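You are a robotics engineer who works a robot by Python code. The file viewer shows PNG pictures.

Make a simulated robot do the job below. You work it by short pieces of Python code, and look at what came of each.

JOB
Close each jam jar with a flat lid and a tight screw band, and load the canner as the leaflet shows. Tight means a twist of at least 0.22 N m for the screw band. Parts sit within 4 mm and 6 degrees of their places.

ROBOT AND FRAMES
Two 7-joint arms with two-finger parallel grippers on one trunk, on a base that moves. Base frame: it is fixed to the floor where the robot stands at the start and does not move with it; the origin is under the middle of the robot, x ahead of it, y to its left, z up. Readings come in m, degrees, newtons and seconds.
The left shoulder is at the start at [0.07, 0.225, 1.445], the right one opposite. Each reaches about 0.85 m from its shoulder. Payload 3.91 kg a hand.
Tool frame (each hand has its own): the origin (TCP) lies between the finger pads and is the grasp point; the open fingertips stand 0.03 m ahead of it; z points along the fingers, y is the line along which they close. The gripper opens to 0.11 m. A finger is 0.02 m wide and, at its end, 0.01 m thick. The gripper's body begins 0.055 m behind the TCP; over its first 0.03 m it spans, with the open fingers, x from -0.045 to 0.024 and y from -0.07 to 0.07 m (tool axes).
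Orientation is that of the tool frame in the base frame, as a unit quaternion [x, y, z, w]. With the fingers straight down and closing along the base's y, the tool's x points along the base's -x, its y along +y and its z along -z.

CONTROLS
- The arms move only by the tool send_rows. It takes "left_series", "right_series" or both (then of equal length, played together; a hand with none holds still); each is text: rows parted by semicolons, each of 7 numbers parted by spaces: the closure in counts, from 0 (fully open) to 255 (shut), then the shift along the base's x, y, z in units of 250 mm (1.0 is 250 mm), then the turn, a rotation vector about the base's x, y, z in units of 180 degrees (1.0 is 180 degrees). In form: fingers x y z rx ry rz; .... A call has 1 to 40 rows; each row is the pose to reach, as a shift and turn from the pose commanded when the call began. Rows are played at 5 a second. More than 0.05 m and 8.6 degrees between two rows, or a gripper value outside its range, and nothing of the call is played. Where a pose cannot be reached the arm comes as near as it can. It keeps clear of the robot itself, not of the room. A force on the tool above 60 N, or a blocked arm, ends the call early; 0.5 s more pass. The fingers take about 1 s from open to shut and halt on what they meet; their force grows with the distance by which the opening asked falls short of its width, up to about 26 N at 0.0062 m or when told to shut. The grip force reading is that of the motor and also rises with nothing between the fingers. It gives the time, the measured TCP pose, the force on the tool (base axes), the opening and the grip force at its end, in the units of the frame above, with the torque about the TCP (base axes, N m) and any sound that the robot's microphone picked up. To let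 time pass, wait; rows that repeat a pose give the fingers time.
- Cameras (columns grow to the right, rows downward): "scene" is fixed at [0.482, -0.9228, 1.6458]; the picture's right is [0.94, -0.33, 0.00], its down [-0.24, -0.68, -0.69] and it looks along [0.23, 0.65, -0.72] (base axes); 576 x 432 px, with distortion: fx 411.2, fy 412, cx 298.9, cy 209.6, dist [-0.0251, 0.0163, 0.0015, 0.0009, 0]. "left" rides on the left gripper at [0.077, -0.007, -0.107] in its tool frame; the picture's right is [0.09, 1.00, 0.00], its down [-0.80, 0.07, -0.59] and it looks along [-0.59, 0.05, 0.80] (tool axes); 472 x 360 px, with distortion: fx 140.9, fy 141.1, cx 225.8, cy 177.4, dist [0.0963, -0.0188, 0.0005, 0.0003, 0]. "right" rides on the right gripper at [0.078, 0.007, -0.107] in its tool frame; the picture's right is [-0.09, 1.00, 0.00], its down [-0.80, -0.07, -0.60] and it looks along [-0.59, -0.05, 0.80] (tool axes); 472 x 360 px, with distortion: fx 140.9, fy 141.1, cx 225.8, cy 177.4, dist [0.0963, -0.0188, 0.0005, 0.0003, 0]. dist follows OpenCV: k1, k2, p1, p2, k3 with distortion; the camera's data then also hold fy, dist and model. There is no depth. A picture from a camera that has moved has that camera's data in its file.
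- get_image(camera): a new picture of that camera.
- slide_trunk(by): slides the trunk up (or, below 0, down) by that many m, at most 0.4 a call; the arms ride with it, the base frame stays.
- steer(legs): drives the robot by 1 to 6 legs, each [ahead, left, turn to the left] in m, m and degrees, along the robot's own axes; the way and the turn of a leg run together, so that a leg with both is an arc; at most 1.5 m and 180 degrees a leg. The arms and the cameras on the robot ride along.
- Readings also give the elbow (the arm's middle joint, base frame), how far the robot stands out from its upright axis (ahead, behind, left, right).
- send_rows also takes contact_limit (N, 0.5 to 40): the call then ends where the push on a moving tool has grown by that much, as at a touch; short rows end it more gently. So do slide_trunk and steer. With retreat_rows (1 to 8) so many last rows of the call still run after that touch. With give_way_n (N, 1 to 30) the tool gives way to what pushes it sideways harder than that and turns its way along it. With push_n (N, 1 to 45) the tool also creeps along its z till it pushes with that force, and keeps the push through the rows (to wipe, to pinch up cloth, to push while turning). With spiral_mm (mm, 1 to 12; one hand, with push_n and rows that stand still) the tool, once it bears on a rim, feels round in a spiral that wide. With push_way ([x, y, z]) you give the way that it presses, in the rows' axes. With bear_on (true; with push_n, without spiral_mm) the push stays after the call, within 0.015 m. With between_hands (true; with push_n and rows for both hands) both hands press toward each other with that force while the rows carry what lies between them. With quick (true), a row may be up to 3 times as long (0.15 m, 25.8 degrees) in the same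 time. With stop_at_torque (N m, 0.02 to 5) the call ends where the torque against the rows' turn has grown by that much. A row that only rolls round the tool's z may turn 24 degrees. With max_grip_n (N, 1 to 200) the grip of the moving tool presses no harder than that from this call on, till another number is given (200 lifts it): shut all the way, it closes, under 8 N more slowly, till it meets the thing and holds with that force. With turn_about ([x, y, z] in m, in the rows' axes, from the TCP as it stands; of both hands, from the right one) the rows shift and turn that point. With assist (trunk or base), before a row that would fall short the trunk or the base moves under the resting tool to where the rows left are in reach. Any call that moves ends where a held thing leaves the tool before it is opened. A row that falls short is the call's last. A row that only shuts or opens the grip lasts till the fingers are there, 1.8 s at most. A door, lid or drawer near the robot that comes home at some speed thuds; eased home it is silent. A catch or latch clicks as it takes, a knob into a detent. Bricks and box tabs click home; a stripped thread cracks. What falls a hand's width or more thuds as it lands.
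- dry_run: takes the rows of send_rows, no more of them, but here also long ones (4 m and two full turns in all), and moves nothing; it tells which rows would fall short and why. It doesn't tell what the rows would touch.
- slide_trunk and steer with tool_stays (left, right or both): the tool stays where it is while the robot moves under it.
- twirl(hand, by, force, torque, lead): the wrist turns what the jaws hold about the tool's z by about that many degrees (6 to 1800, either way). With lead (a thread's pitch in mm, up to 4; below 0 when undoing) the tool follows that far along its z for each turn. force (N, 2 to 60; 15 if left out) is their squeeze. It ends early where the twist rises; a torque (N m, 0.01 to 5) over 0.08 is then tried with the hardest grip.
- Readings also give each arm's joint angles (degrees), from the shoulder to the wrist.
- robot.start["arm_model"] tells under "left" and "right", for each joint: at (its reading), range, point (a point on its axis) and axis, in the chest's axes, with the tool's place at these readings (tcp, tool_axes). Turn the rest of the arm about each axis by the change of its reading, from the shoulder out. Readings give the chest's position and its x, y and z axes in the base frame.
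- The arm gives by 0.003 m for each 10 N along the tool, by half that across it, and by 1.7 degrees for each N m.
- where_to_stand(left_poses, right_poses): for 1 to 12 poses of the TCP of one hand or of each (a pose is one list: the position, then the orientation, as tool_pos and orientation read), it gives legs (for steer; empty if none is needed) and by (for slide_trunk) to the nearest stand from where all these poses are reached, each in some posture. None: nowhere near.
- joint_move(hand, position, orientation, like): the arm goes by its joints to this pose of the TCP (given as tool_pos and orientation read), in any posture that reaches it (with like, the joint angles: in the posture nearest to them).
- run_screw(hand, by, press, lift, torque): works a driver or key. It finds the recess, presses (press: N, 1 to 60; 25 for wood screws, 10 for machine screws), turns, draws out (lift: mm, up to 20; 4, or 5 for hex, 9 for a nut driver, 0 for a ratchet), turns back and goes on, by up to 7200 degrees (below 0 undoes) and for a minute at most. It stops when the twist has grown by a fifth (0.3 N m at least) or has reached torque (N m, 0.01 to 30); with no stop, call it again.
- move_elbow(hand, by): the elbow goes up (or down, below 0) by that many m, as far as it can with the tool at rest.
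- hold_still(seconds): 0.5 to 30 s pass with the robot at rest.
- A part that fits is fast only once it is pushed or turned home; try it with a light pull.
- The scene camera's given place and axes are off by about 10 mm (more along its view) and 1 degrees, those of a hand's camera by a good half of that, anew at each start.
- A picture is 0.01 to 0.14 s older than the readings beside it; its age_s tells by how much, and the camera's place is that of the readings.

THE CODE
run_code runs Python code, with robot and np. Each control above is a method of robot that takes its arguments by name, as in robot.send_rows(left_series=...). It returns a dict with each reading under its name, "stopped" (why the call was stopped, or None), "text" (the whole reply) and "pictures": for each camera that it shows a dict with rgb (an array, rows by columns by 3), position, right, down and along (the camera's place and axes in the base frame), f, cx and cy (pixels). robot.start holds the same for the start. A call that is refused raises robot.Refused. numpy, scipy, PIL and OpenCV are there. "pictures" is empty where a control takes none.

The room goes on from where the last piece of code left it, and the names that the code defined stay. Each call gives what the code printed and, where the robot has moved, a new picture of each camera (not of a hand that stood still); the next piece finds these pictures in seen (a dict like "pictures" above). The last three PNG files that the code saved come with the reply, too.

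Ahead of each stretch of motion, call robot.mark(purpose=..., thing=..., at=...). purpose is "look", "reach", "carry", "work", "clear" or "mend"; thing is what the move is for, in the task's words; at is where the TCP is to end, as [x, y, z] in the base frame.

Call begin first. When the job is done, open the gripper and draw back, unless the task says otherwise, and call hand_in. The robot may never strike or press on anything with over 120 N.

Request:
begin()

```text
The code runs in /workdir/runs/start0.
time: 0.0
left_tool_pos: [0.4703, 0.3683, 1.0837]
left_orientation: [0.001, 1.0, -0.001, 0.0]
left_wrist_force: [0.4, -0.4, 0.8]
left_ft_torque: [0.02, 0.02, -0.02]
left_width: 0.11
left_gripper_force: 0.1
left_joint angles: [66.5, 63.7, -76.3, 90.3, -82.3, -10.3, 114.7]
left_elbow: [0.2108, 0.4843, 1.3885]
right_tool_pos: [0.3639, -0.0888, 1.0551]
right_orientation: [0.0, 1.0, 0.0, -0.001]
right_wrist_force: [0.5, 1.0, -0.3]
right_ft_torque: [0.03, 0.0, -0.01]
right_width: 0.11
right_gripper_force: 0.1
right_joint angles: [-9.4, -0.5, -20.3, 117.9, -11.2, -109.5, 30.5]
right_elbow: [0.04, -0.217, 1.1448]
trunk travel left (down, up): [-0.94, 0.0]
robot x, y, heading: [0.0002, -0.0036, -0.1]
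stands out: [0.528, 0.265, 0.556, 0.282]
chest position: [0.006, 0.0022, 1.4442]
chest axes: [[1.0, 0.0, -0.0031], [0.0, 1.0, -0.0016], [0.0031, 0.0016, 1.0]]
at 0 s; pictures: scene, right, left
```

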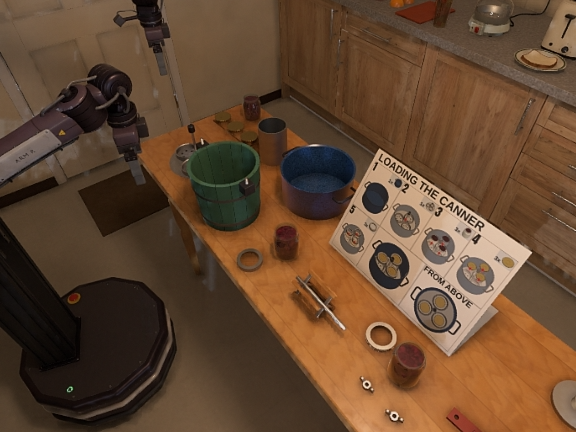

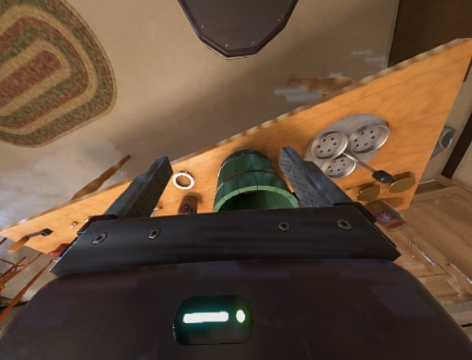

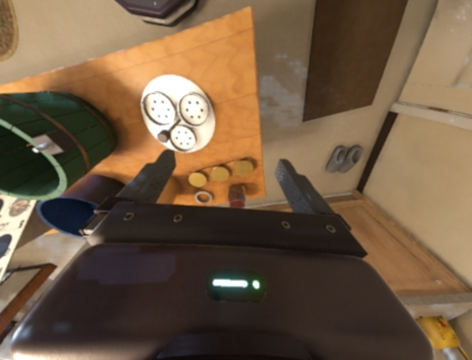

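```python
from PIL import Image
import cv2
print(robot.start.keys())
P=robot.start['pictures']
for k,v in P.items():
    print(k,{a:(b if a!='rgb' else b.shape) for a,b in v.items()})
def crop(pic,x0,y0,x1,y1,s,name):
    im=Image.fromarray(np.asarray(pic['rgb'] if isinstance(pic,dict) else pic).astype(np.uint8)).crop((x0,y0,x1,y1))
    im=im.resize((int((x1-x0)*s),int((y1-y0)*s)),Image.LANCZOS); im.save(name)
crop(P['scene'],320,135,545,365,5,'a.png')
crop(P['scene'],130,80,370,290,5,'b.png')
crop(P['scene'],220,210,500,432,4.5,'c.png')
print(robot.start['arm_model'])
```

```text
dict_keys(['stopped', 'text', 'time', 'left_tool_pos', 'left_orientation', 'left_wrist_force', 'left_ft_torque', 'left_width', 'left_gripper_force', 'left_joint angles', 'left_elbow', 'right_tool_pos', 'right_orientation', 'right_wrist_force', 'right_ft_torque', 'right_width', 'right_gripper_force', 'right_joint angles', 'right_elbow', 'trunk travel left (down, up)', 'robot x, y, heading', 'stands out', 'chest position', 'chest axes', 'pictures', 'arm_model'])
scene {'position': array([ 0.482 , -0.9228,  1.6458]), 'right': array([ 0.9448, -0.3278,  0.    ]), 'down': array([-0.2362, -0.6809, -0.6932]), 'along': array([ 0.2272,  0.6549, -0.7207]), 'f': 411.2, 'cx': 298.9, 'cy': 209.6, 'fy': 412.0, 'dist': array([-0.0251,  0.0163,  0.0015,  0.0009,  0.    ]), 'model': 'radial', 'age_s': 0.018, 'rgb': (432, 576, 3)}
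right {'position': array([ 0.2872, -0.0813,  1.1616]), 'right': array([ 8.650e-02,  9.962e-01, -9.000e-04]), 'down': array([ 0.8016, -0.0691,  0.5939]), 'along': array([ 0.5916, -0.0521, -0.8045]), 'f': 140.9, 'cx': 225.8, 'cy': 177.4, 'fy': 141.1, 'dist': array([ 0.0963, -0.0188,  0.0005,  0.0003,  0.    ]), 'model': 'radial', 'age_s': 0.052, 'rgb': (360, 472, 3)}
left {'position': array([0.3947, 0.3638, 1.1906]), 'right': array([-8.96e-02,  9.96e-01, -4.00e-04]), 'down': array([0.8016, 0.0724, 0.5934]), 'along': array([ 0.591 ,  0.0529, -0.805 ]), 'f': 140.9, 'cx': 225.8, 'cy': 177.4, 'fy': 141.1, 'dist': array([ 0.0963, -0.0188,  0.0005,  0.0003,  0.    ]), 'model': 'radial', 'age_s': 0.031, 'rgb': (360, 472, 3)}
{'left': {'at': [66.48, 63.66, -76.34, 90.25, -82.34, -10.26, 114.69], 'range': [[-66.0, 170.0], [-23.0, 147.0], [-147.0, 147.0], [2.0, 144.0], [-84.0, 84.0], [-115.0, 115.0], [-172.0, 172.0]], 'point': [[0.0656, 0.1528, 0.0006], [0.0656, 0.2228, 0.0007], [0.1022, 0.3034, -0.015], [0.2056, 0.4831, -0.0542], [0.4679, 0.377, -0.0942], [0.4626, 0.365, -0.168], [0.4628, 0.3651, -0.223]], 'axis': [[0.0, -1.0, -0.0016], [0.3962, -0.0014, 0.9182], [-0.4074, -0.8964, 0.1744], [-0.1907, -0.1033, -0.9762], [-0.4113, -0.8945, 0.175], [-0.9088, 0.4173, -0.0031], [-0.0041, -0.0016, 1.0]], 'slides': [False, False, False, False, False, False, False], 'tcp': [0.4634, 0.3653, -0.358], 'tool_axes': [[-1.0, -0.0005, -0.0041], [-0.0005, 1.0, 0.0016], [0.0041, 0.0016, -1.0]]}, 'right': {'at': [-9.38, -0.5, -20.3, 117.93, -11.18, -109.5, 30.52], 'range': [[-66.0, 170.0], [-23.0, 147.0], [-147.0, 147.0], [2.0, 144.0], [-84.0, 84.0], [-115.0, 115.0], [-172.0, 172.0]], 'point': [[0.0656, -0.1572, 0.0002], [0.0656, -0.2272, 0.0], [0.0512, -0.2263, -0.0888], [0.0361, -0.2172, -0.299],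 [0.2965, -0.1278, -0.223], [0.3573, -0.0919, -0.1976], [0.3576, -0.0918, -0.2525]], 'axis': [[0.0, -1.0, -0.0016], [-0.9871, -0.0003, 0.16], [-0.16, 0.0102, -0.9871], [0.3411, -0.9378, -0.065], [0.2924, 0.1716, -0.9408], [0.5079, -0.8614, 0.0007], [0.0052, 0.0022, -1.0]], 'slides': [False, False, False, False, False, False, False], 'tcp': [0.3583, -0.0915, -0.3875], 'tool_axes': [[-1.0, 0.0, -0.0052], [0.0, 1.0, 0.0022], [0.0052, 0.0022, -1.0]]}}
at 0 s; pictures: a.png, b.png, c.png
```

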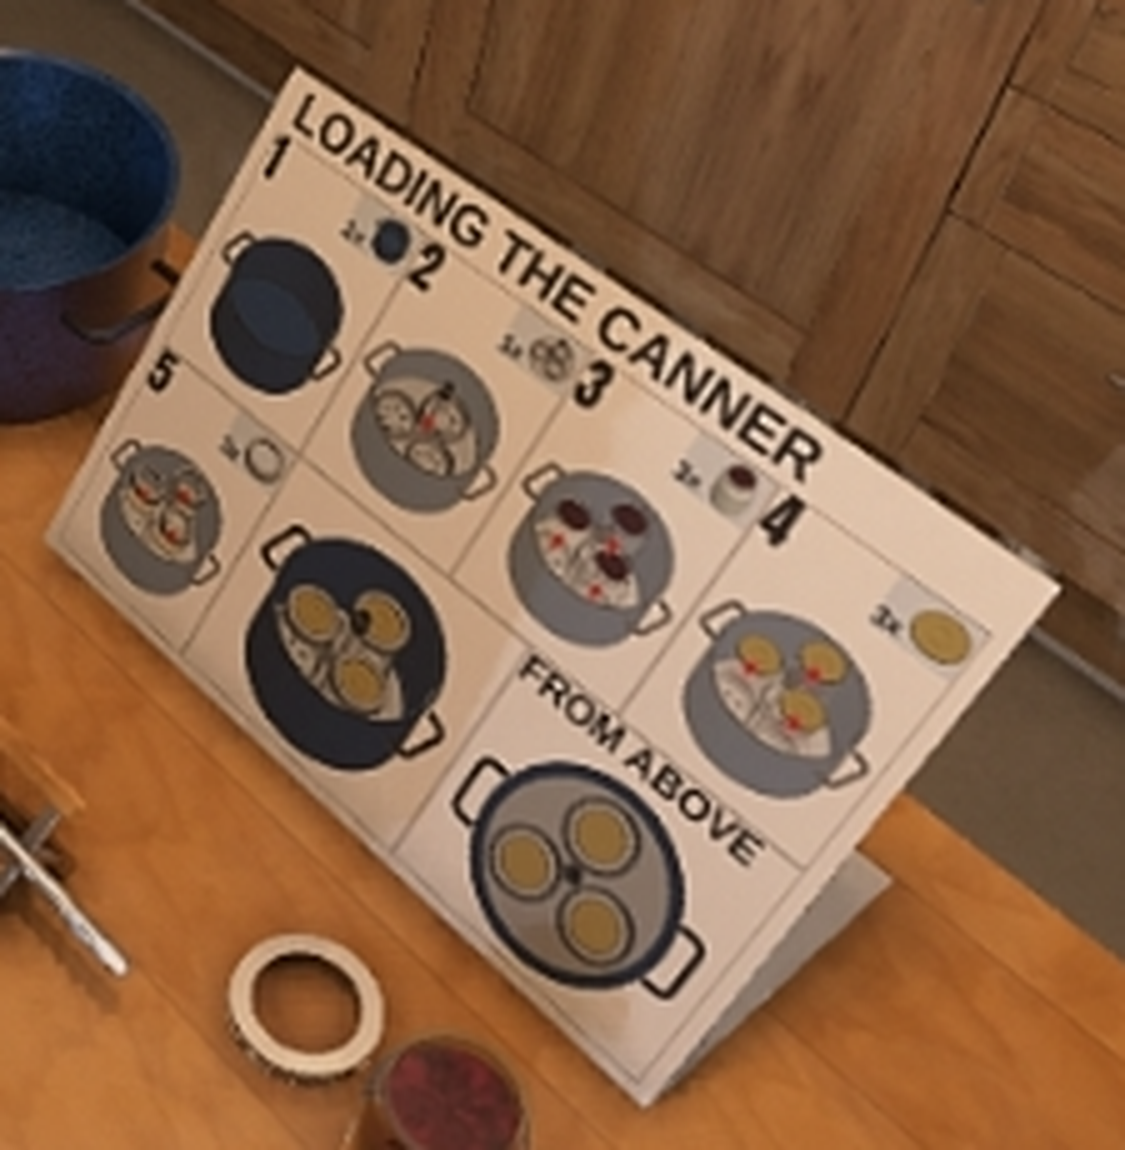

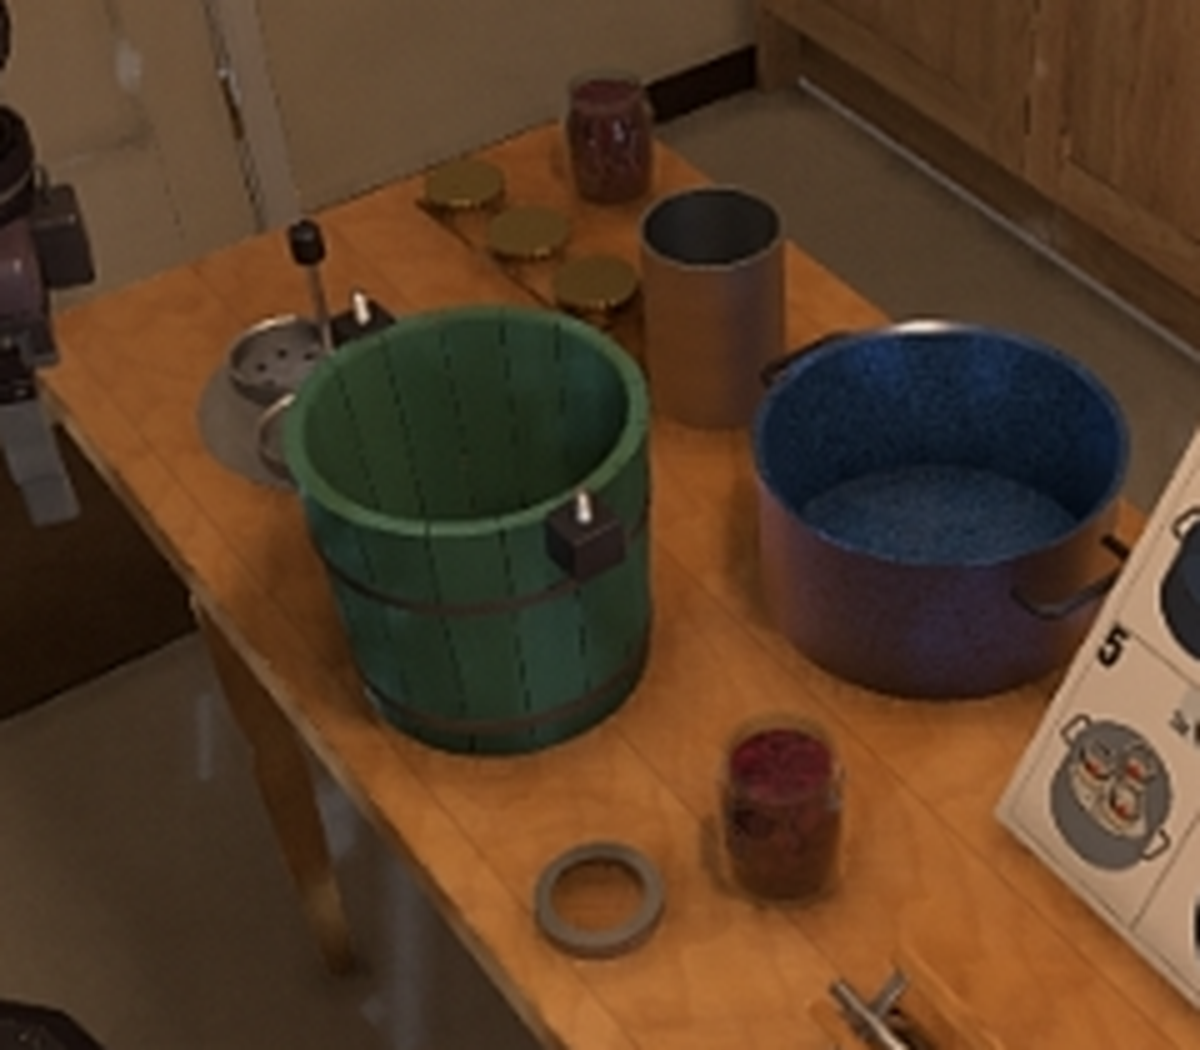

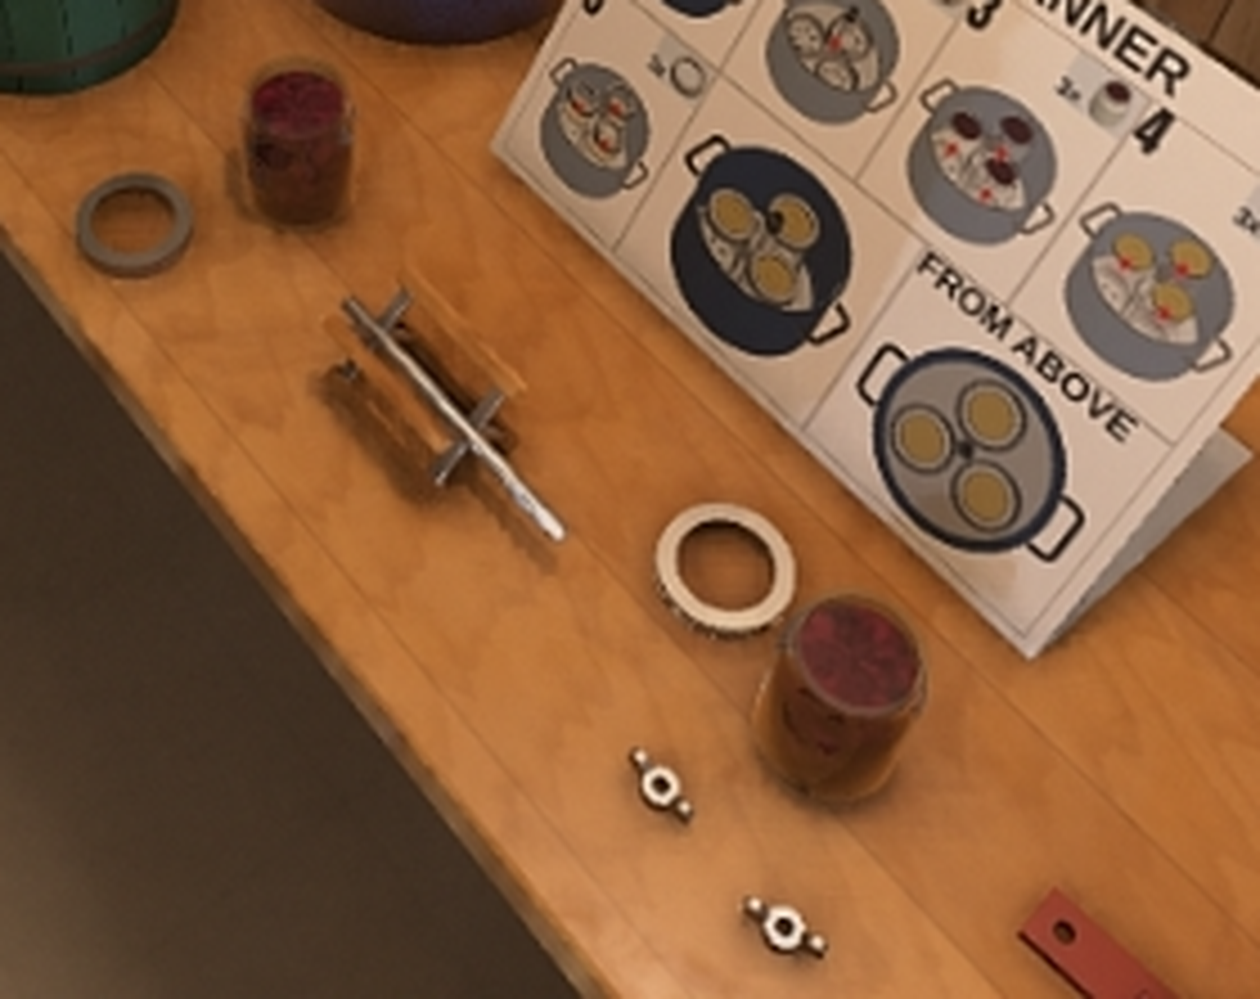

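```python
crop(P['left'],100,50,300,220,6,'a.png')
crop(P['right'],270,90,450,240,6,'b.png')
crop(P['right'],0,140,240,270,5,'c.png')
```

```text
at 0 s; pictures: a.png, b.png, c.png
```

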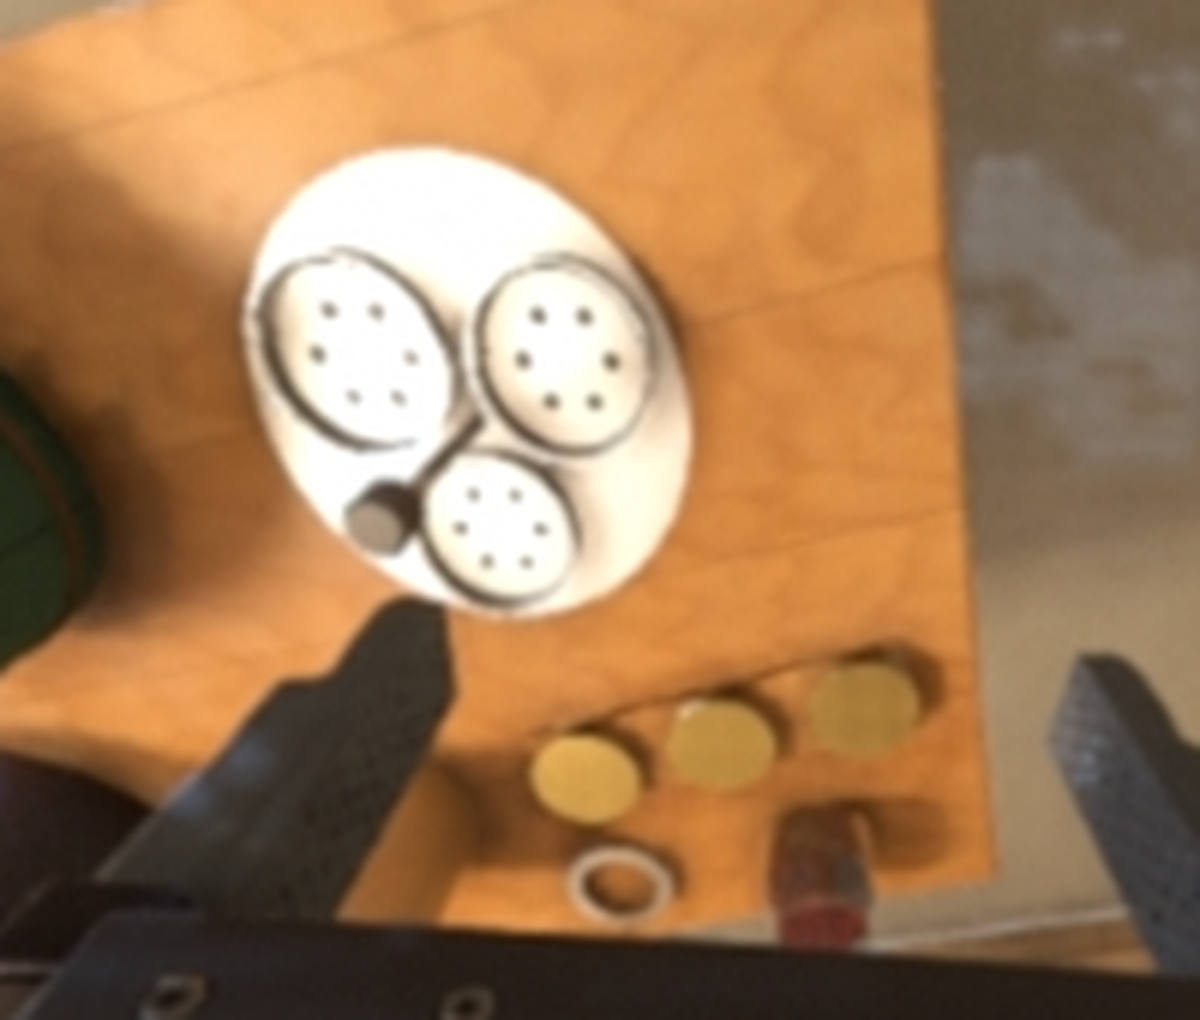

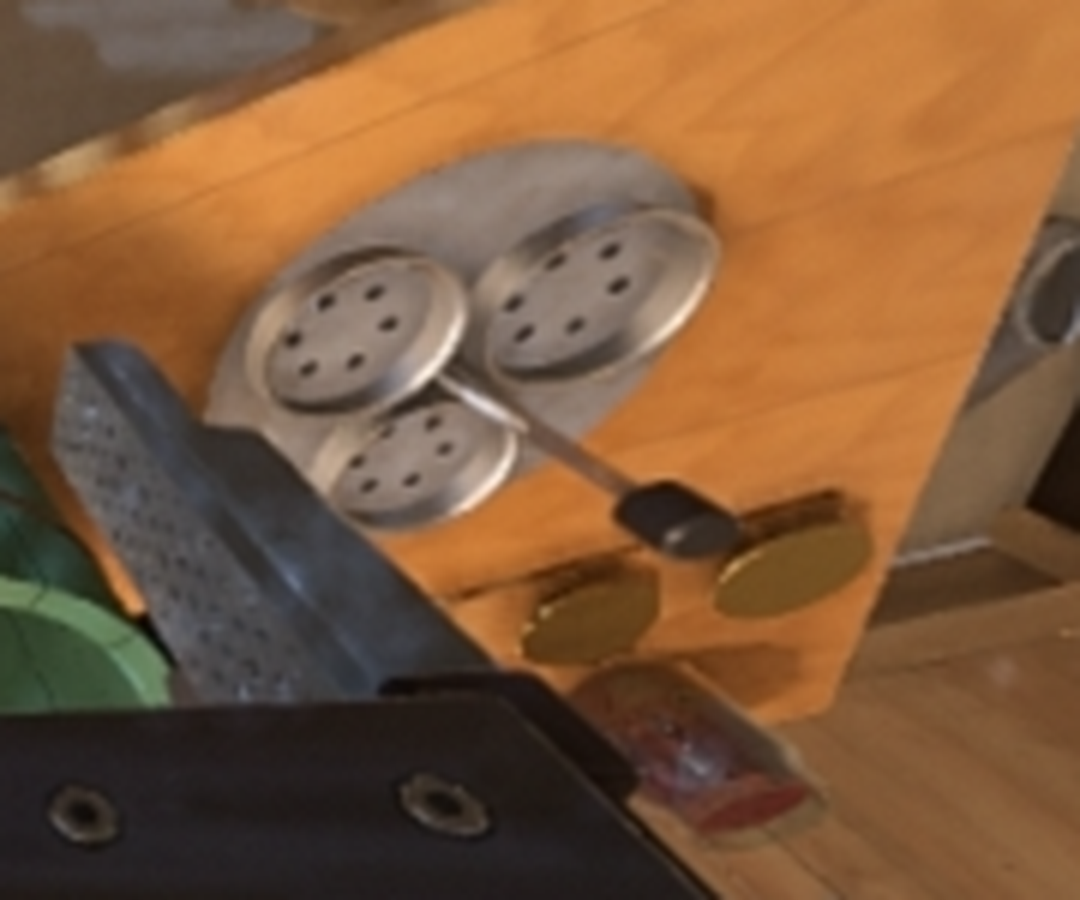

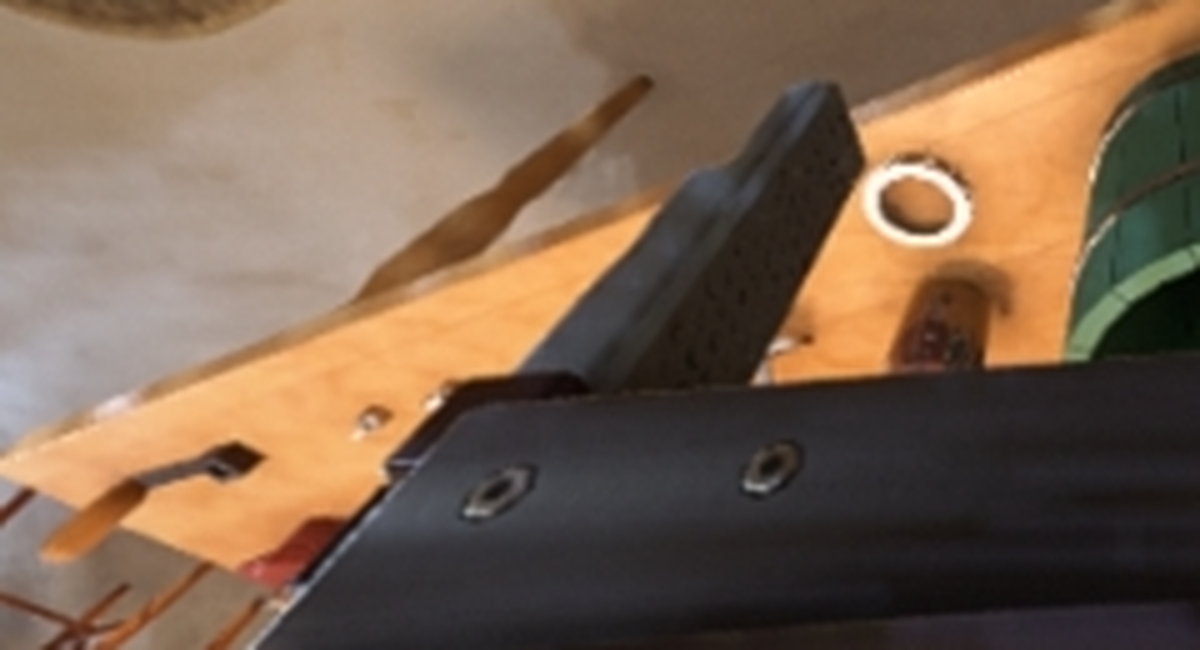

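```python
from scipy.spatial.transform import Rotation as R
from scipy.optimize import least_squares
np.set_printoptions(precision=4,suppress=True,linewidth=160)
def K(p): return np.array([[p['f'],0,p['cx']],[0,p['fy'],p['cy']],[0,0,1.]])
def Rc(p): return np.array([p['right'],p['down'],p['along']]).T
def ray(p,uv):
    n=cv2.undistortPointsIter(np.array([[uv]],float),K(p),np.array(p['dist'],float),None,None,(3,100,1e-9))[0,0]
    d=Rc(p)@np.array([n[0],n[1],1]); return np.array(p['position'],float),d/np.linalg.norm(d)
def onz(p,uv,z):
    o,d=ray(p,uv); return o+d*(z-o[2])/d[2]
def proj(p,X):
    X=np.atleast_2d(X).astype(float); c=(X-p['position'])@Rc(p)
    uv,_=cv2.projectPoints(c,np.zeros(3),np.zeros(3),K(p),np.array(p['dist'],float)); return uv[:,0]
def tri(obs):
    A=np.zeros((3,3));b=np.zeros(3)
    for p,uv in obs:
        o,d=ray(p,uv);M=np.eye(3)-np.outer(d,d);A+=M;b+=M@o
    X=np.linalg.solve(A,b); return X,[np.round(proj(p,X)[0]-uv,1) for p,uv in obs]
def cp(x0,y0,s): return lambda u,v:(x0+u/s-0.5,y0+v/s-0.5)
L=cp(100,50,6);Rr=cp(270,90,6);S=cp(130,80,5);S2=cp(220,210,4.5);R2=cp(0,140,5)
pl,pr,ps=P['left'],P['right'],P['scene']
print('knob top',tri([(pl,L(375,522)),(pr,Rr(703,537)),(ps,S(304,228))]))
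print('knob top LR',tri([(pl,L(375,522)),(pr,Rr(703,537))]))
print('lid3',tri([(pl,L(864,708)),(pr,Rr(793,568)),(ps,S(465,183))]))
print('lid2',tri([(pl,L(720,745)),(pr,Rr(592,618)),(ps,S(527,230))]))
print('lid1',tri([(pl,L(586,778)),(ps,S(596,280))]))
print('pocketA',tri([(pl,L(364,355)),(pr,Rr(341,332))]))
print('pocketB',tri([(pl,L(567,359)),(pr,Rr(567,294))]))
print('pocketC',tri([(pl,L(501,529)),(pr,Rr(401,455))]))
print('corner far',tri([(pl,L(997,875)),(pr,Rr(832,708)),(ps,S(612,100))]))
print('corner far',tri([(pl,L(997,875)),(pr,Rr(832,708))]))
print('band1',tri([(pr,R2(917,204)),(ps,S(599,893))]))
print('jar3 top',tri([(pl,L(822,928)),(pr,Rr(752,805)),(ps,S(608,92))]))
```

```text
knob top (array([0.5157, 0.2407, 0.8932]), [array([ 0.6, -1.1]), array([-5.7, -0.8]), array([-0.5, -2.5])])
knob top LR (array([0.5134, 0.2431, 0.9015]), [array([ 0.2, -0.6]), array([-0.2,  0.6])])
lid3 (array([0.6488, 0.4495, 0.7699]), [array([ 0.3, -1.5]), array([-3.9, -0.4]), array([ 0. , -2.5])])
lid2 (array([0.6792, 0.368 , 0.7724]), [array([ 0.4, -1.8]), array([-3.1,  0. ]), array([ 0.1, -2.4])])
lid1 (array([0.714 , 0.285 , 0.7703]), [array([-0.3, -1.6]), array([ 1. , -1.2])])
pocketA (array([0.4931, 0.1944, 0.7602]), [array([ 0.2, -1.1]), array([-0.4,  0.9])])
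pocketB (array([0.4842, 0.2851, 0.7612]), [array([ 0.2, -1.1]), array([-0.6,  1. ])])
pocketC (array([0.5675, 0.247 , 0.7607]), [array([ 0.2, -0.8]), array([-0.3,  0.8])])
corner far (array([0.7931, 0.5698, 0.7461]), [array([ 0.1, -1.3]), array([-3.6, -0.6]), array([-0.2, -2.7])])
corner far (array([0.7852, 0.5651, 0.7592]), [array([ 0.2, -0.6]), array([-0.1,  0.7])])
band1 (array([ 0.574 , -0.255 ,  0.7726]), [array([0.2, 0.3]), array([-0.3,  0.3])])
jar3 top (array([0.7631, 0.4353, 0.8355]), [array([-0. , -1.7]), array([-3.5, -0.9]), array([-0.1, -3. ])])
at 0 s; pictures: none, as the robot has not moved
```

```python
zt=0.755
for n,uv,z in [('band1',S(599,893),zt+.015),('jar1 top',S(783,758),zt+.09),('jar1 base',S(781,860),zt),('band2',S2(726,565),zt+.015),('jar2 top',S2(857,655),zt+.09),('jar2base',S2(828,745),zt),
  ('pot rim',S(942,443),zt+.12),('pot base',S(935,580),zt),('bucket rim',S(467,420),zt+.22),('bucket base',S(508,640),zt),('can top',S(712,228),zt+.15),('can base',S(712,385),zt),
  ('leaf bl',(329.5,243),zt),('leaf br',(449,356),zt),('leaf back',(498,311),zt),('tab corner',(137,151),zt),('tab edge',(349,431),zt),('tab edge2',(240,290),zt)]:
    print(n,onz(ps,uv,z))
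def ortho(p,x0,x1,y0,y1,z,res=0.001):
    xs=np.arange(x1,x0,-res);ys=np.arange(y1,y0,-res)
    X,Y=np.meshgrid(xs,ys,indexing='ij');pts=np.stack([X,Y,np.full_like(X,z)],-1).reshape(-1,3)
    c=(pts-p['position'])@Rc(p); x=c[:,0]/c[:,2];y=c[:,1]/c[:,2];r2=x*x+y*y
    k1,k2,p1,p2,k3=p['dist'];f=1+k1*r2+k2*r2*r2
    u=p['f']*(x*f+2*p1*x*y+p2*(r2+2*x*x))+p['cx'];v=p['fy']*(y*f+p1*(r2+2*y*y)+2*p2*x*y)+p['cy']
    bad=(c[:,2]<=0)|(r2>4.8);u[bad]=-10
    return cv2.remap(np.asarray(p['rgb']).astype(np.uint8),u.reshape(X.shape).astype(np.float32),v.reshape(X.shape).astype(np.float32),cv2.INTER_CUBIC)
im=ortho(ps,0.2,1.3,-1.0,0.7,zt,0.00125)
for x in np.arange(0.2,1.31,0.1):
    r=int((1.3-x)/0.00125);cv2.line(im,(0,r),(im.shape[1],r),(255,255,255),1);cv2.putText(im,'%.1f'%x,(0,r),0,0.5,(255,255,0))
for y in np.arange(-1,0.71,0.1):
    c=int((0.7-y)/0.00125);cv2.line(im,(c,0),(c,im.shape[0]),(255,255,255),1);cv2.putText(im,'%.1f'%y,(c,15),0,0.5,(255,255,0))
Image.fromarray(im).save('a.png')
# leaflet rectified from averaged pictures
ims=[np.asarray(robot.get_image(camera='scene')['pictures']['scene']['rgb']).astype(float) for i in range(8)]
av=np.mean(ims,0); ps=dict(ps); ps['rgb']=av.round().astype(np.uint8)
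A=cp(320,135,5)
src=np.float32([A(296,66),A(1061,588),A(647,1107),A(46,541)]);dst=np.float32([[0,0],[1400,0],[1400,1000],[0,1000]])
Image.fromarray(cv2.warpPerspective(ps['rgb'],cv2.getPerspectiveTransform(src,dst),(1400,1000),flags=cv2.INTER_LANCZOS4)).save('b.png')
```

```text
band1 [ 0.5752 -0.2522  0.77  ]
jar1 top [ 0.6782 -0.2567  0.845 ]
jar1 base [ 0.6766 -0.2516  0.755 ]
band2 [ 0.8049 -0.5639  0.77  ]
jar2 top [ 0.8131 -0.6531  0.845 ]
jar2base [ 0.8144 -0.658   0.755 ]
pot rim [ 0.831  -0.0838  0.875 ]
pot base [ 0.8344 -0.0739  0.755 ]
bucket rim [ 0.5641 -0.0965  0.975 ]
bucket base [ 0.572  -0.0377  0.755 ]
can top [0.7556 0.1232 0.905 ]
can base [0.758  0.1558 0.755 ]
leaf bl [ 0.8012 -0.2631  0.755 ]
leaf br [ 0.9321 -0.6537  0.755 ]
leaf back [ 1.1095 -0.5956  0.755 ]
tab corner [0.32   0.3418 0.755 ]
tab edge [ 0.6571 -0.7212  0.755 ]
tab edge2 [ 0.5294 -0.3307  0.755 ]
at 0 s; pictures: a.png, b.png
```

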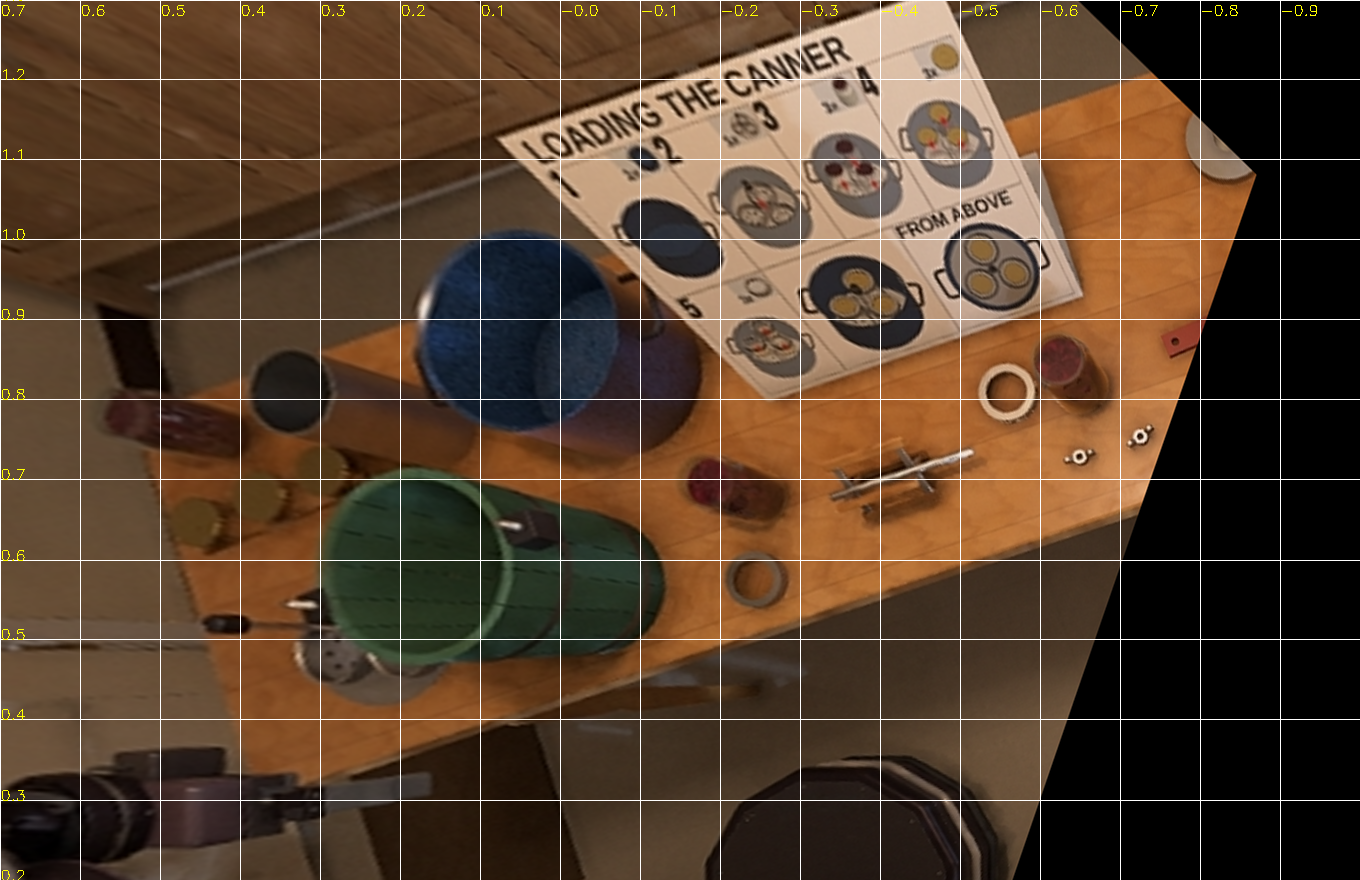

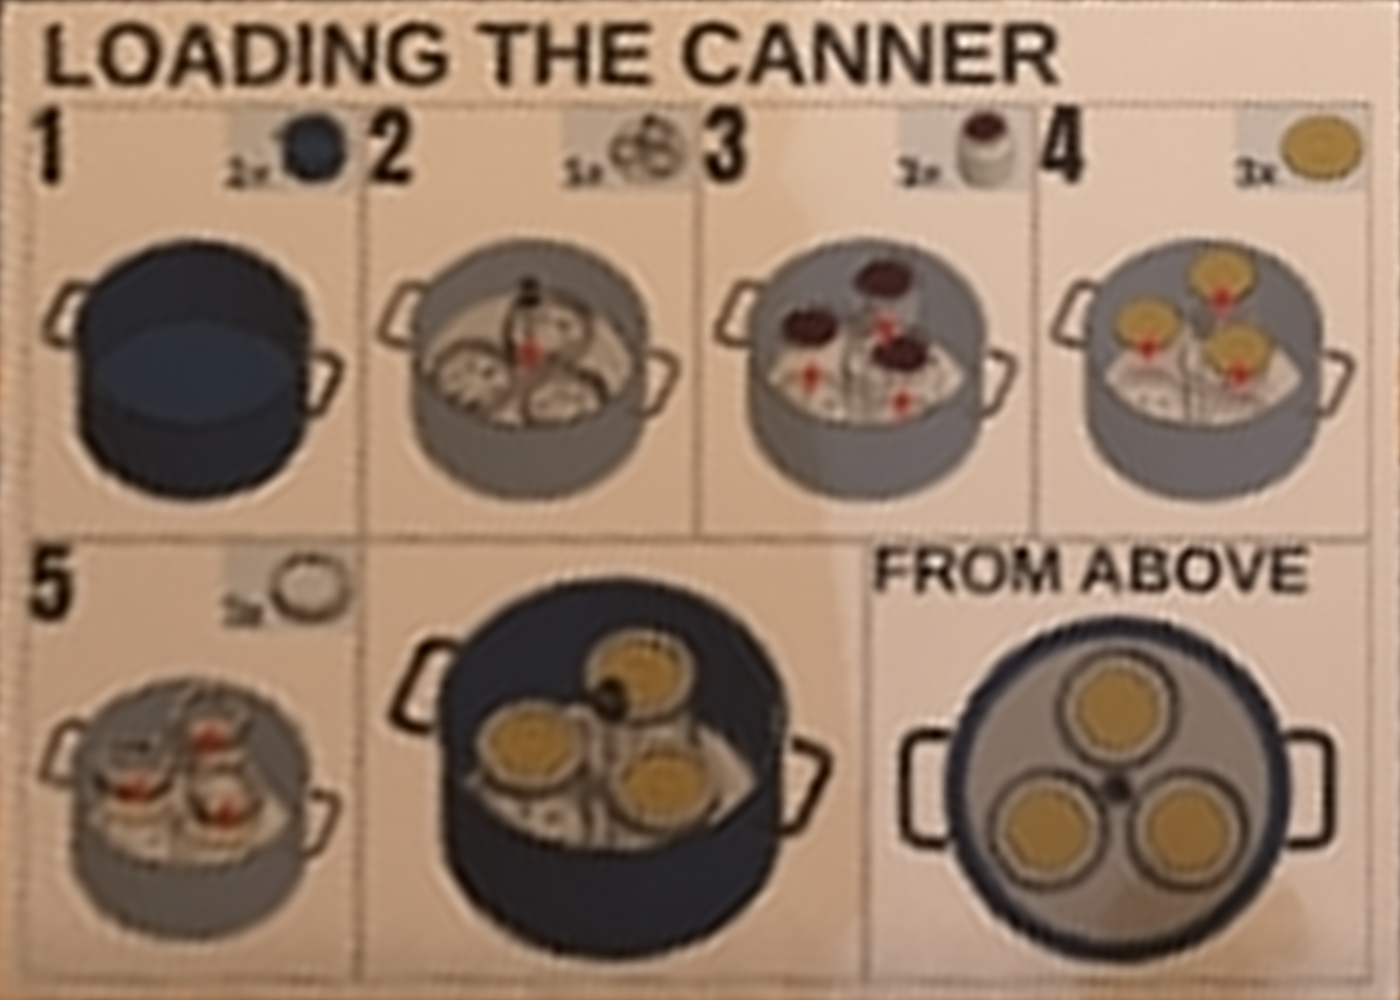

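```python
AM=robot.start['arm_model']
def fk(h,q,full=False):
    m=AM[h];Rm=np.eye(3);t=np.zeros(3);pts=[]
    for i in range(7):
        a=np.array(m['axis'][i]);a=a/np.linalg.norm(a);p=np.array(m['point'][i])
        pts.append(Rm@p+t)
        Ri=R.from_rotvec(a*np.radians(q[i]-m['at'][i])).as_matrix()
        t=Rm@(p-Ri@p)+t;Rm=Rm@Ri
    pos=Rm@np.array(m['tcp'])+t;Rt=Rm@np.array(m['tool_axes']).T
    return (pos,Rt,np.array(pts)) if full else (pos,Rt)
def Rz(d): return R.from_euler('z',d,degrees=True).as_matrix()
RD=np.diag([-1.,1,-1])
def Rtool(yaw): return Rz(yaw)@RD
def ik(h,pos,Rt,chest,head,q0=None):
    m=AM[h];rg=np.array(m['range']);Rb=Rz(head)
    p=Rb.T@(np.array(pos)-chest);Rl=Rb.T@Rt
    mid=rg.mean(1);half=(rg[:,1]-rg[:,0])/2
    def f(q):
        a,b=fk(h,q)
        return np.r_[(a-p)*1000,R.from_matrix(b@Rl.T).as_rotvec()*300,0.5*((q-mid)/half)**3]
    best=None
    for s in ([q0] if q0 is not None else [[40,30,-30,60,-30,-60,30],[60,60,-70,70,-70,-20,90]]):
        r=least_squares(f,np.clip(s,rg[:,0]+1,rg[:,1]-1),bounds=(rg[:,0],rg[:,1]),max_nfev=60)
        if best is None or r.cost<best.cost: best=r
    return best.x,np.linalg.norm(best.fun[:6])
TH=17.6
def uv2(u,v): return (Rz(TH)@[u,v,0])[:2]
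T={'rack':('left',[0.515,0.242,0.89]),'rackup':('left',[0.515,0.242,1.13]),'potupL':('left',[0.834,-0.075,1.08]),'potL':('left',[0.885,-0.06,0.86]),'potLr':('left',[0.82,-0.13,0.86]),'jar3':('left',[0.763,0.435,0.84]),'band3':('left',[0.80,0.31,0.788]),'lid3':('left',[0.649,0.45,0.795]),
   'jar1':('right',[0.677,-0.254,0.84]),'band1':('right',[0.575,-0.252,0.788]),'band1up':('right',[0.575,-0.252,1.0]),'jar2':('right',[0.814,-0.656,0.84]),'potR':('right',[0.885,-0.06,0.86]),'potRl':('right',[0.80,-0.04,0.86]),'potupR':('right',[0.834,-0.075,1.03])}
for (u,v,zc) in [(0.22,-0.25,1.30),(0.25,-0.25,1.30),(0.25,-0.25,1.22),(0.28,-0.25,1.35)]:
    c=np.r_[uv2(u,v),zc];print(u,v,zc)
    for n,(h,p) in T.items():
        q,e=ik(h,p,Rtool(TH),c,TH);el=Rz(TH)@fk(h,q,True)[2][3]+c
        print('  ',n,np.round(q),round(e,1),np.round(el,2))
```

```text
0.22 -0.25 1.3
   rack [ 59.  75. -85. 115. -69. -17. 126.] 0.0 [0.27 0.36 1.25]
   rackup [ 158.   68. -147.  129.  -84.   22.  140.] 12.2 [0.26 0.34 1.41]
   potupL [ 109.  -15. -121.   50.  -74.   37.  155.] 0.0 [0.57 0.05 1.38]
   potL [ 58. -23. -18.  13. -13. -73.  41.] 6.1 [0.55 0.02 1.17]
   potLr [ 44. -21. -29.  35. -42. -81.  77.] 0.0 [0.51 0.01 1.12]
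   jar3 [ 60.  18.  10.   7.   0. -69. -20.] 6.0 [0.5  0.23 1.18]
   band3 [ 54.   7.   5.  12.  -0. -66.  -8.] 0.0 [0.51 0.17 1.14]
   lid3 [ 33.  25.  17.  38. -41. -74.  11.] 0.0 [0.4  0.24 1.09]
   jar1 [-18.   1.  -5. 115.  -3. -97.   8.] 0.0 [ 0.35 -0.4   1.01]
   band1 [ 33.  50. -82. 114. -66. -46. 141.] 0.0 [ 0.59 -0.54  1.13]
   band1up [ 82.  59. -94. 144. -84. -10. 172.] 26.5 [ 0.65 -0.55  1.27]
   jar2 [ 51.  77. -82.  62. -59.   7.  76.] 0.0 [ 0.57 -0.62  1.25]
   potR [ 48.  -4. -16.  36. -54. -79.  67.] 0.0 [ 0.63 -0.27  1.12]
   potRl [ 24. -10. -15.  68. -28. -95.  46.] 0.0 [ 0.53 -0.27  1.04]
   potupR [ 105.   12. -118.   74.  -71.   21.  152.] 0.0 [ 0.71 -0.32  1.37]
0.25 -0.25 1.3
   rack [ 57.  80. -86. 120. -67. -19. 126.] 0.0 [0.28 0.37 1.26]
   rackup [ 159.   68. -147.  134.  -84.   22.  145.] 29.4 [0.28 0.35 1.41]
   potupL [ 110.  -10. -116.   62.  -73.   32.  162.] 0.0 [0.59 0.09 1.4 ]
   potL [ 51. -19. -23.  26. -33. -77.  62.] 0.0 [0.56 0.04 1.14]
   potLr [ 36. -20. -29.  47. -45. -87.  80.] 0.0 [0.51 0.02 1.09]
   jar3 [ 49.  22.   8.  25. -33. -75.  10.] 0.0 [0.49 0.24 1.13]
   band3 [ 43.  13.  -3.  31. -36. -70.  28.] 0.0 [0.49 0.2  1.1 ]
   lid3 [ 25.  23.  24.  49. -46. -78.  14.] 0.0 [0.4  0.23 1.06]
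   jar1 [-24.   3.  -6. 119.  -2. -95.   8.] 0.0 [ 0.35 -0.4   1.02]
   band1 [ 22.  51. -73. 117. -66. -51. 137.] 0.0 [ 0.59 -0.55  1.11]
   band1up [ 78.  59. -94. 144. -84. -12. 172.] 41.4 [ 0.68 -0.54  1.26]
   jar2 [ 39.  83. -73.  68. -57.   6.  77.] 0.0 [ 0.57 -0.63  1.26]
   potR [ 41.  -4. -12.  47. -63. -85.  74.] 0.0 [ 0.64 -0.27  1.09]
   potRl [ 18.  -7. -27.  78.  14. -97.  14.] 0.0 [ 0.54 -0.28  1.02]
   potupR [ 106.   16. -115.   83.  -71.   18.  156.] 0.0 [ 0.74 -0.34  1.37]
0.25 -0.25 1.22
   rack [ 79.  85. -94. 129. -79. -10. 134.] 0.0 [0.26 0.37 1.21]
   rackup [ 13. 134.   6. 134. -70.  44. 139.] 0.0 [0.22 0.27 1.43]
   potupL [ 122.  -12. -121.   62.  -72.   45.  162.] 0.0 [0.57 0.07 1.37]
   potL [ 61. -19. -20.  23. -66. -80.  92.] 0.0 [0.58 0.05 1.1 ]
   potLr [  30.  -21.  -37.   66.   16. -103.   26.] 0.0 [0.49 0.   0.99]
   jar3 [ 51.  23.  14.  33. -58. -86.  32.] 0.0 [0.49 0.25 1.06]
   band3 [ 41.  11.   8.  45. -55. -86.  42.] 0.0 [0.49 0.19 1.01]
   lid3 [  76.   56. -102.   58.  -66.    6.   94.] 0.0 [0.41 0.35 1.17]
   jar1 [ -18.   15.  -17.  130.   27. -110.   -4.] 0.0 [ 0.4  -0.45  0.94]
   band1 [-42.  10. -12. 135. -13. -92.  29.] 0.0 [ 0.28 -0.46  0.99]
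   band1up [107.  58. -99. 144. -84.  16. 172.] 67.0 [ 0.68 -0.54  1.27]
   jar2 [  9.  92. -35.  78. -65.   7.  78.] 0.0 [ 0.55 -0.64  1.22]
   potR [  89.    8. -112.   57.  -71.   11.  141.] 0.0 [ 0.74 -0.29  1.21]
   potRl [  23.   -5.  -32.   86.   24. -110.    8.] 0.0 [ 0.56 -0.28  0.95]
   potupR [ 120.   14. -120.   85.  -70.   30.  158.] 0.0 [ 0.71 -0.34  1.36]
0.28 -0.25 1.35
   rack [ 32.  79. -72. 118. -59. -25. 120.] 0.0 [0.29 0.37 1.29]
   rackup [  7. 122.  -9. 143. -63.  18. 143.] 0.0 [0.26 0.32 1.51]
   potupL [ 103.   -6. -112.   70.  -73.   21.  166.] 0.0 [0.63 0.12 1.41]
   potL [ 45. -18. -29.  29. -32. -73.  63.] 0.0 [0.57 0.05 1.16]
   potLr [ 33. -17. -37.  46. -45. -79.  84.] 0.0 [0.53 0.03 1.12]
   jar3 [ 40.  20.  11.  30. -27. -72.   4.] 0.0 [0.49 0.24 1.15]
   band3 [ 38.  13.  -7.  29. -35. -63.  29.] 0.0 [0.51 0.2  1.13]
   lid3 [ 21.  26.  16.  44. -47. -67.  19.] 0.0 [0.41 0.25 1.11]
   jar1 [ 39.  54. -83. 111. -63. -39. 136.] 0.0 [ 0.66 -0.53  1.2 ]
   band1 [-12.  45. -46. 111. -44. -61.  99.] 0.0 [ 0.5  -0.55  1.13]
   band1up [ -44.  -23.    3.  144.  -65. -108.   46.] 23.7 [ 0.27 -0.29  1.14]
   jar2 [ 25.  80. -66.  66. -49.   7.  76.] 0.0 [ 0.6  -0.62  1.29]
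   potR [ 34.  -1. -18.  51. -57. -79.  72.] 0.0 [ 0.65 -0.28  1.11]
   potRl [ 14.  -6. -20.  75. -30. -91.  51.] 0.0 [ 0.55 -0.29  1.07]
   potupR [  98.   19. -113.   88.  -71.    9.  159.] 0.0 [ 0.77 -0.34  1.38]
at 0 s; pictures: none, as the robot has not moved
```

```python
def quat(yaw): return list(R.from_matrix(Rtool(yaw)).as_quat())
lp=[list(p)+quat(TH) for n,(h,p) in T.items() if h=='left'];rp=[list(p)+quat(TH) for n,(h,p) in T.items() if h=='right']
print(robot.where_to_stand(left_poses=lp,right_poses=rp)['text'])
crop(ps,0,0,220,220,5,'a.png');crop(ps,0,190,260,432,4,'b.png');crop(ps,265,130,375,230,10,'c.png')
```

```text
legs: None
by: None
at 0 s; pictures: scene, a.png, b.png, c.png
```

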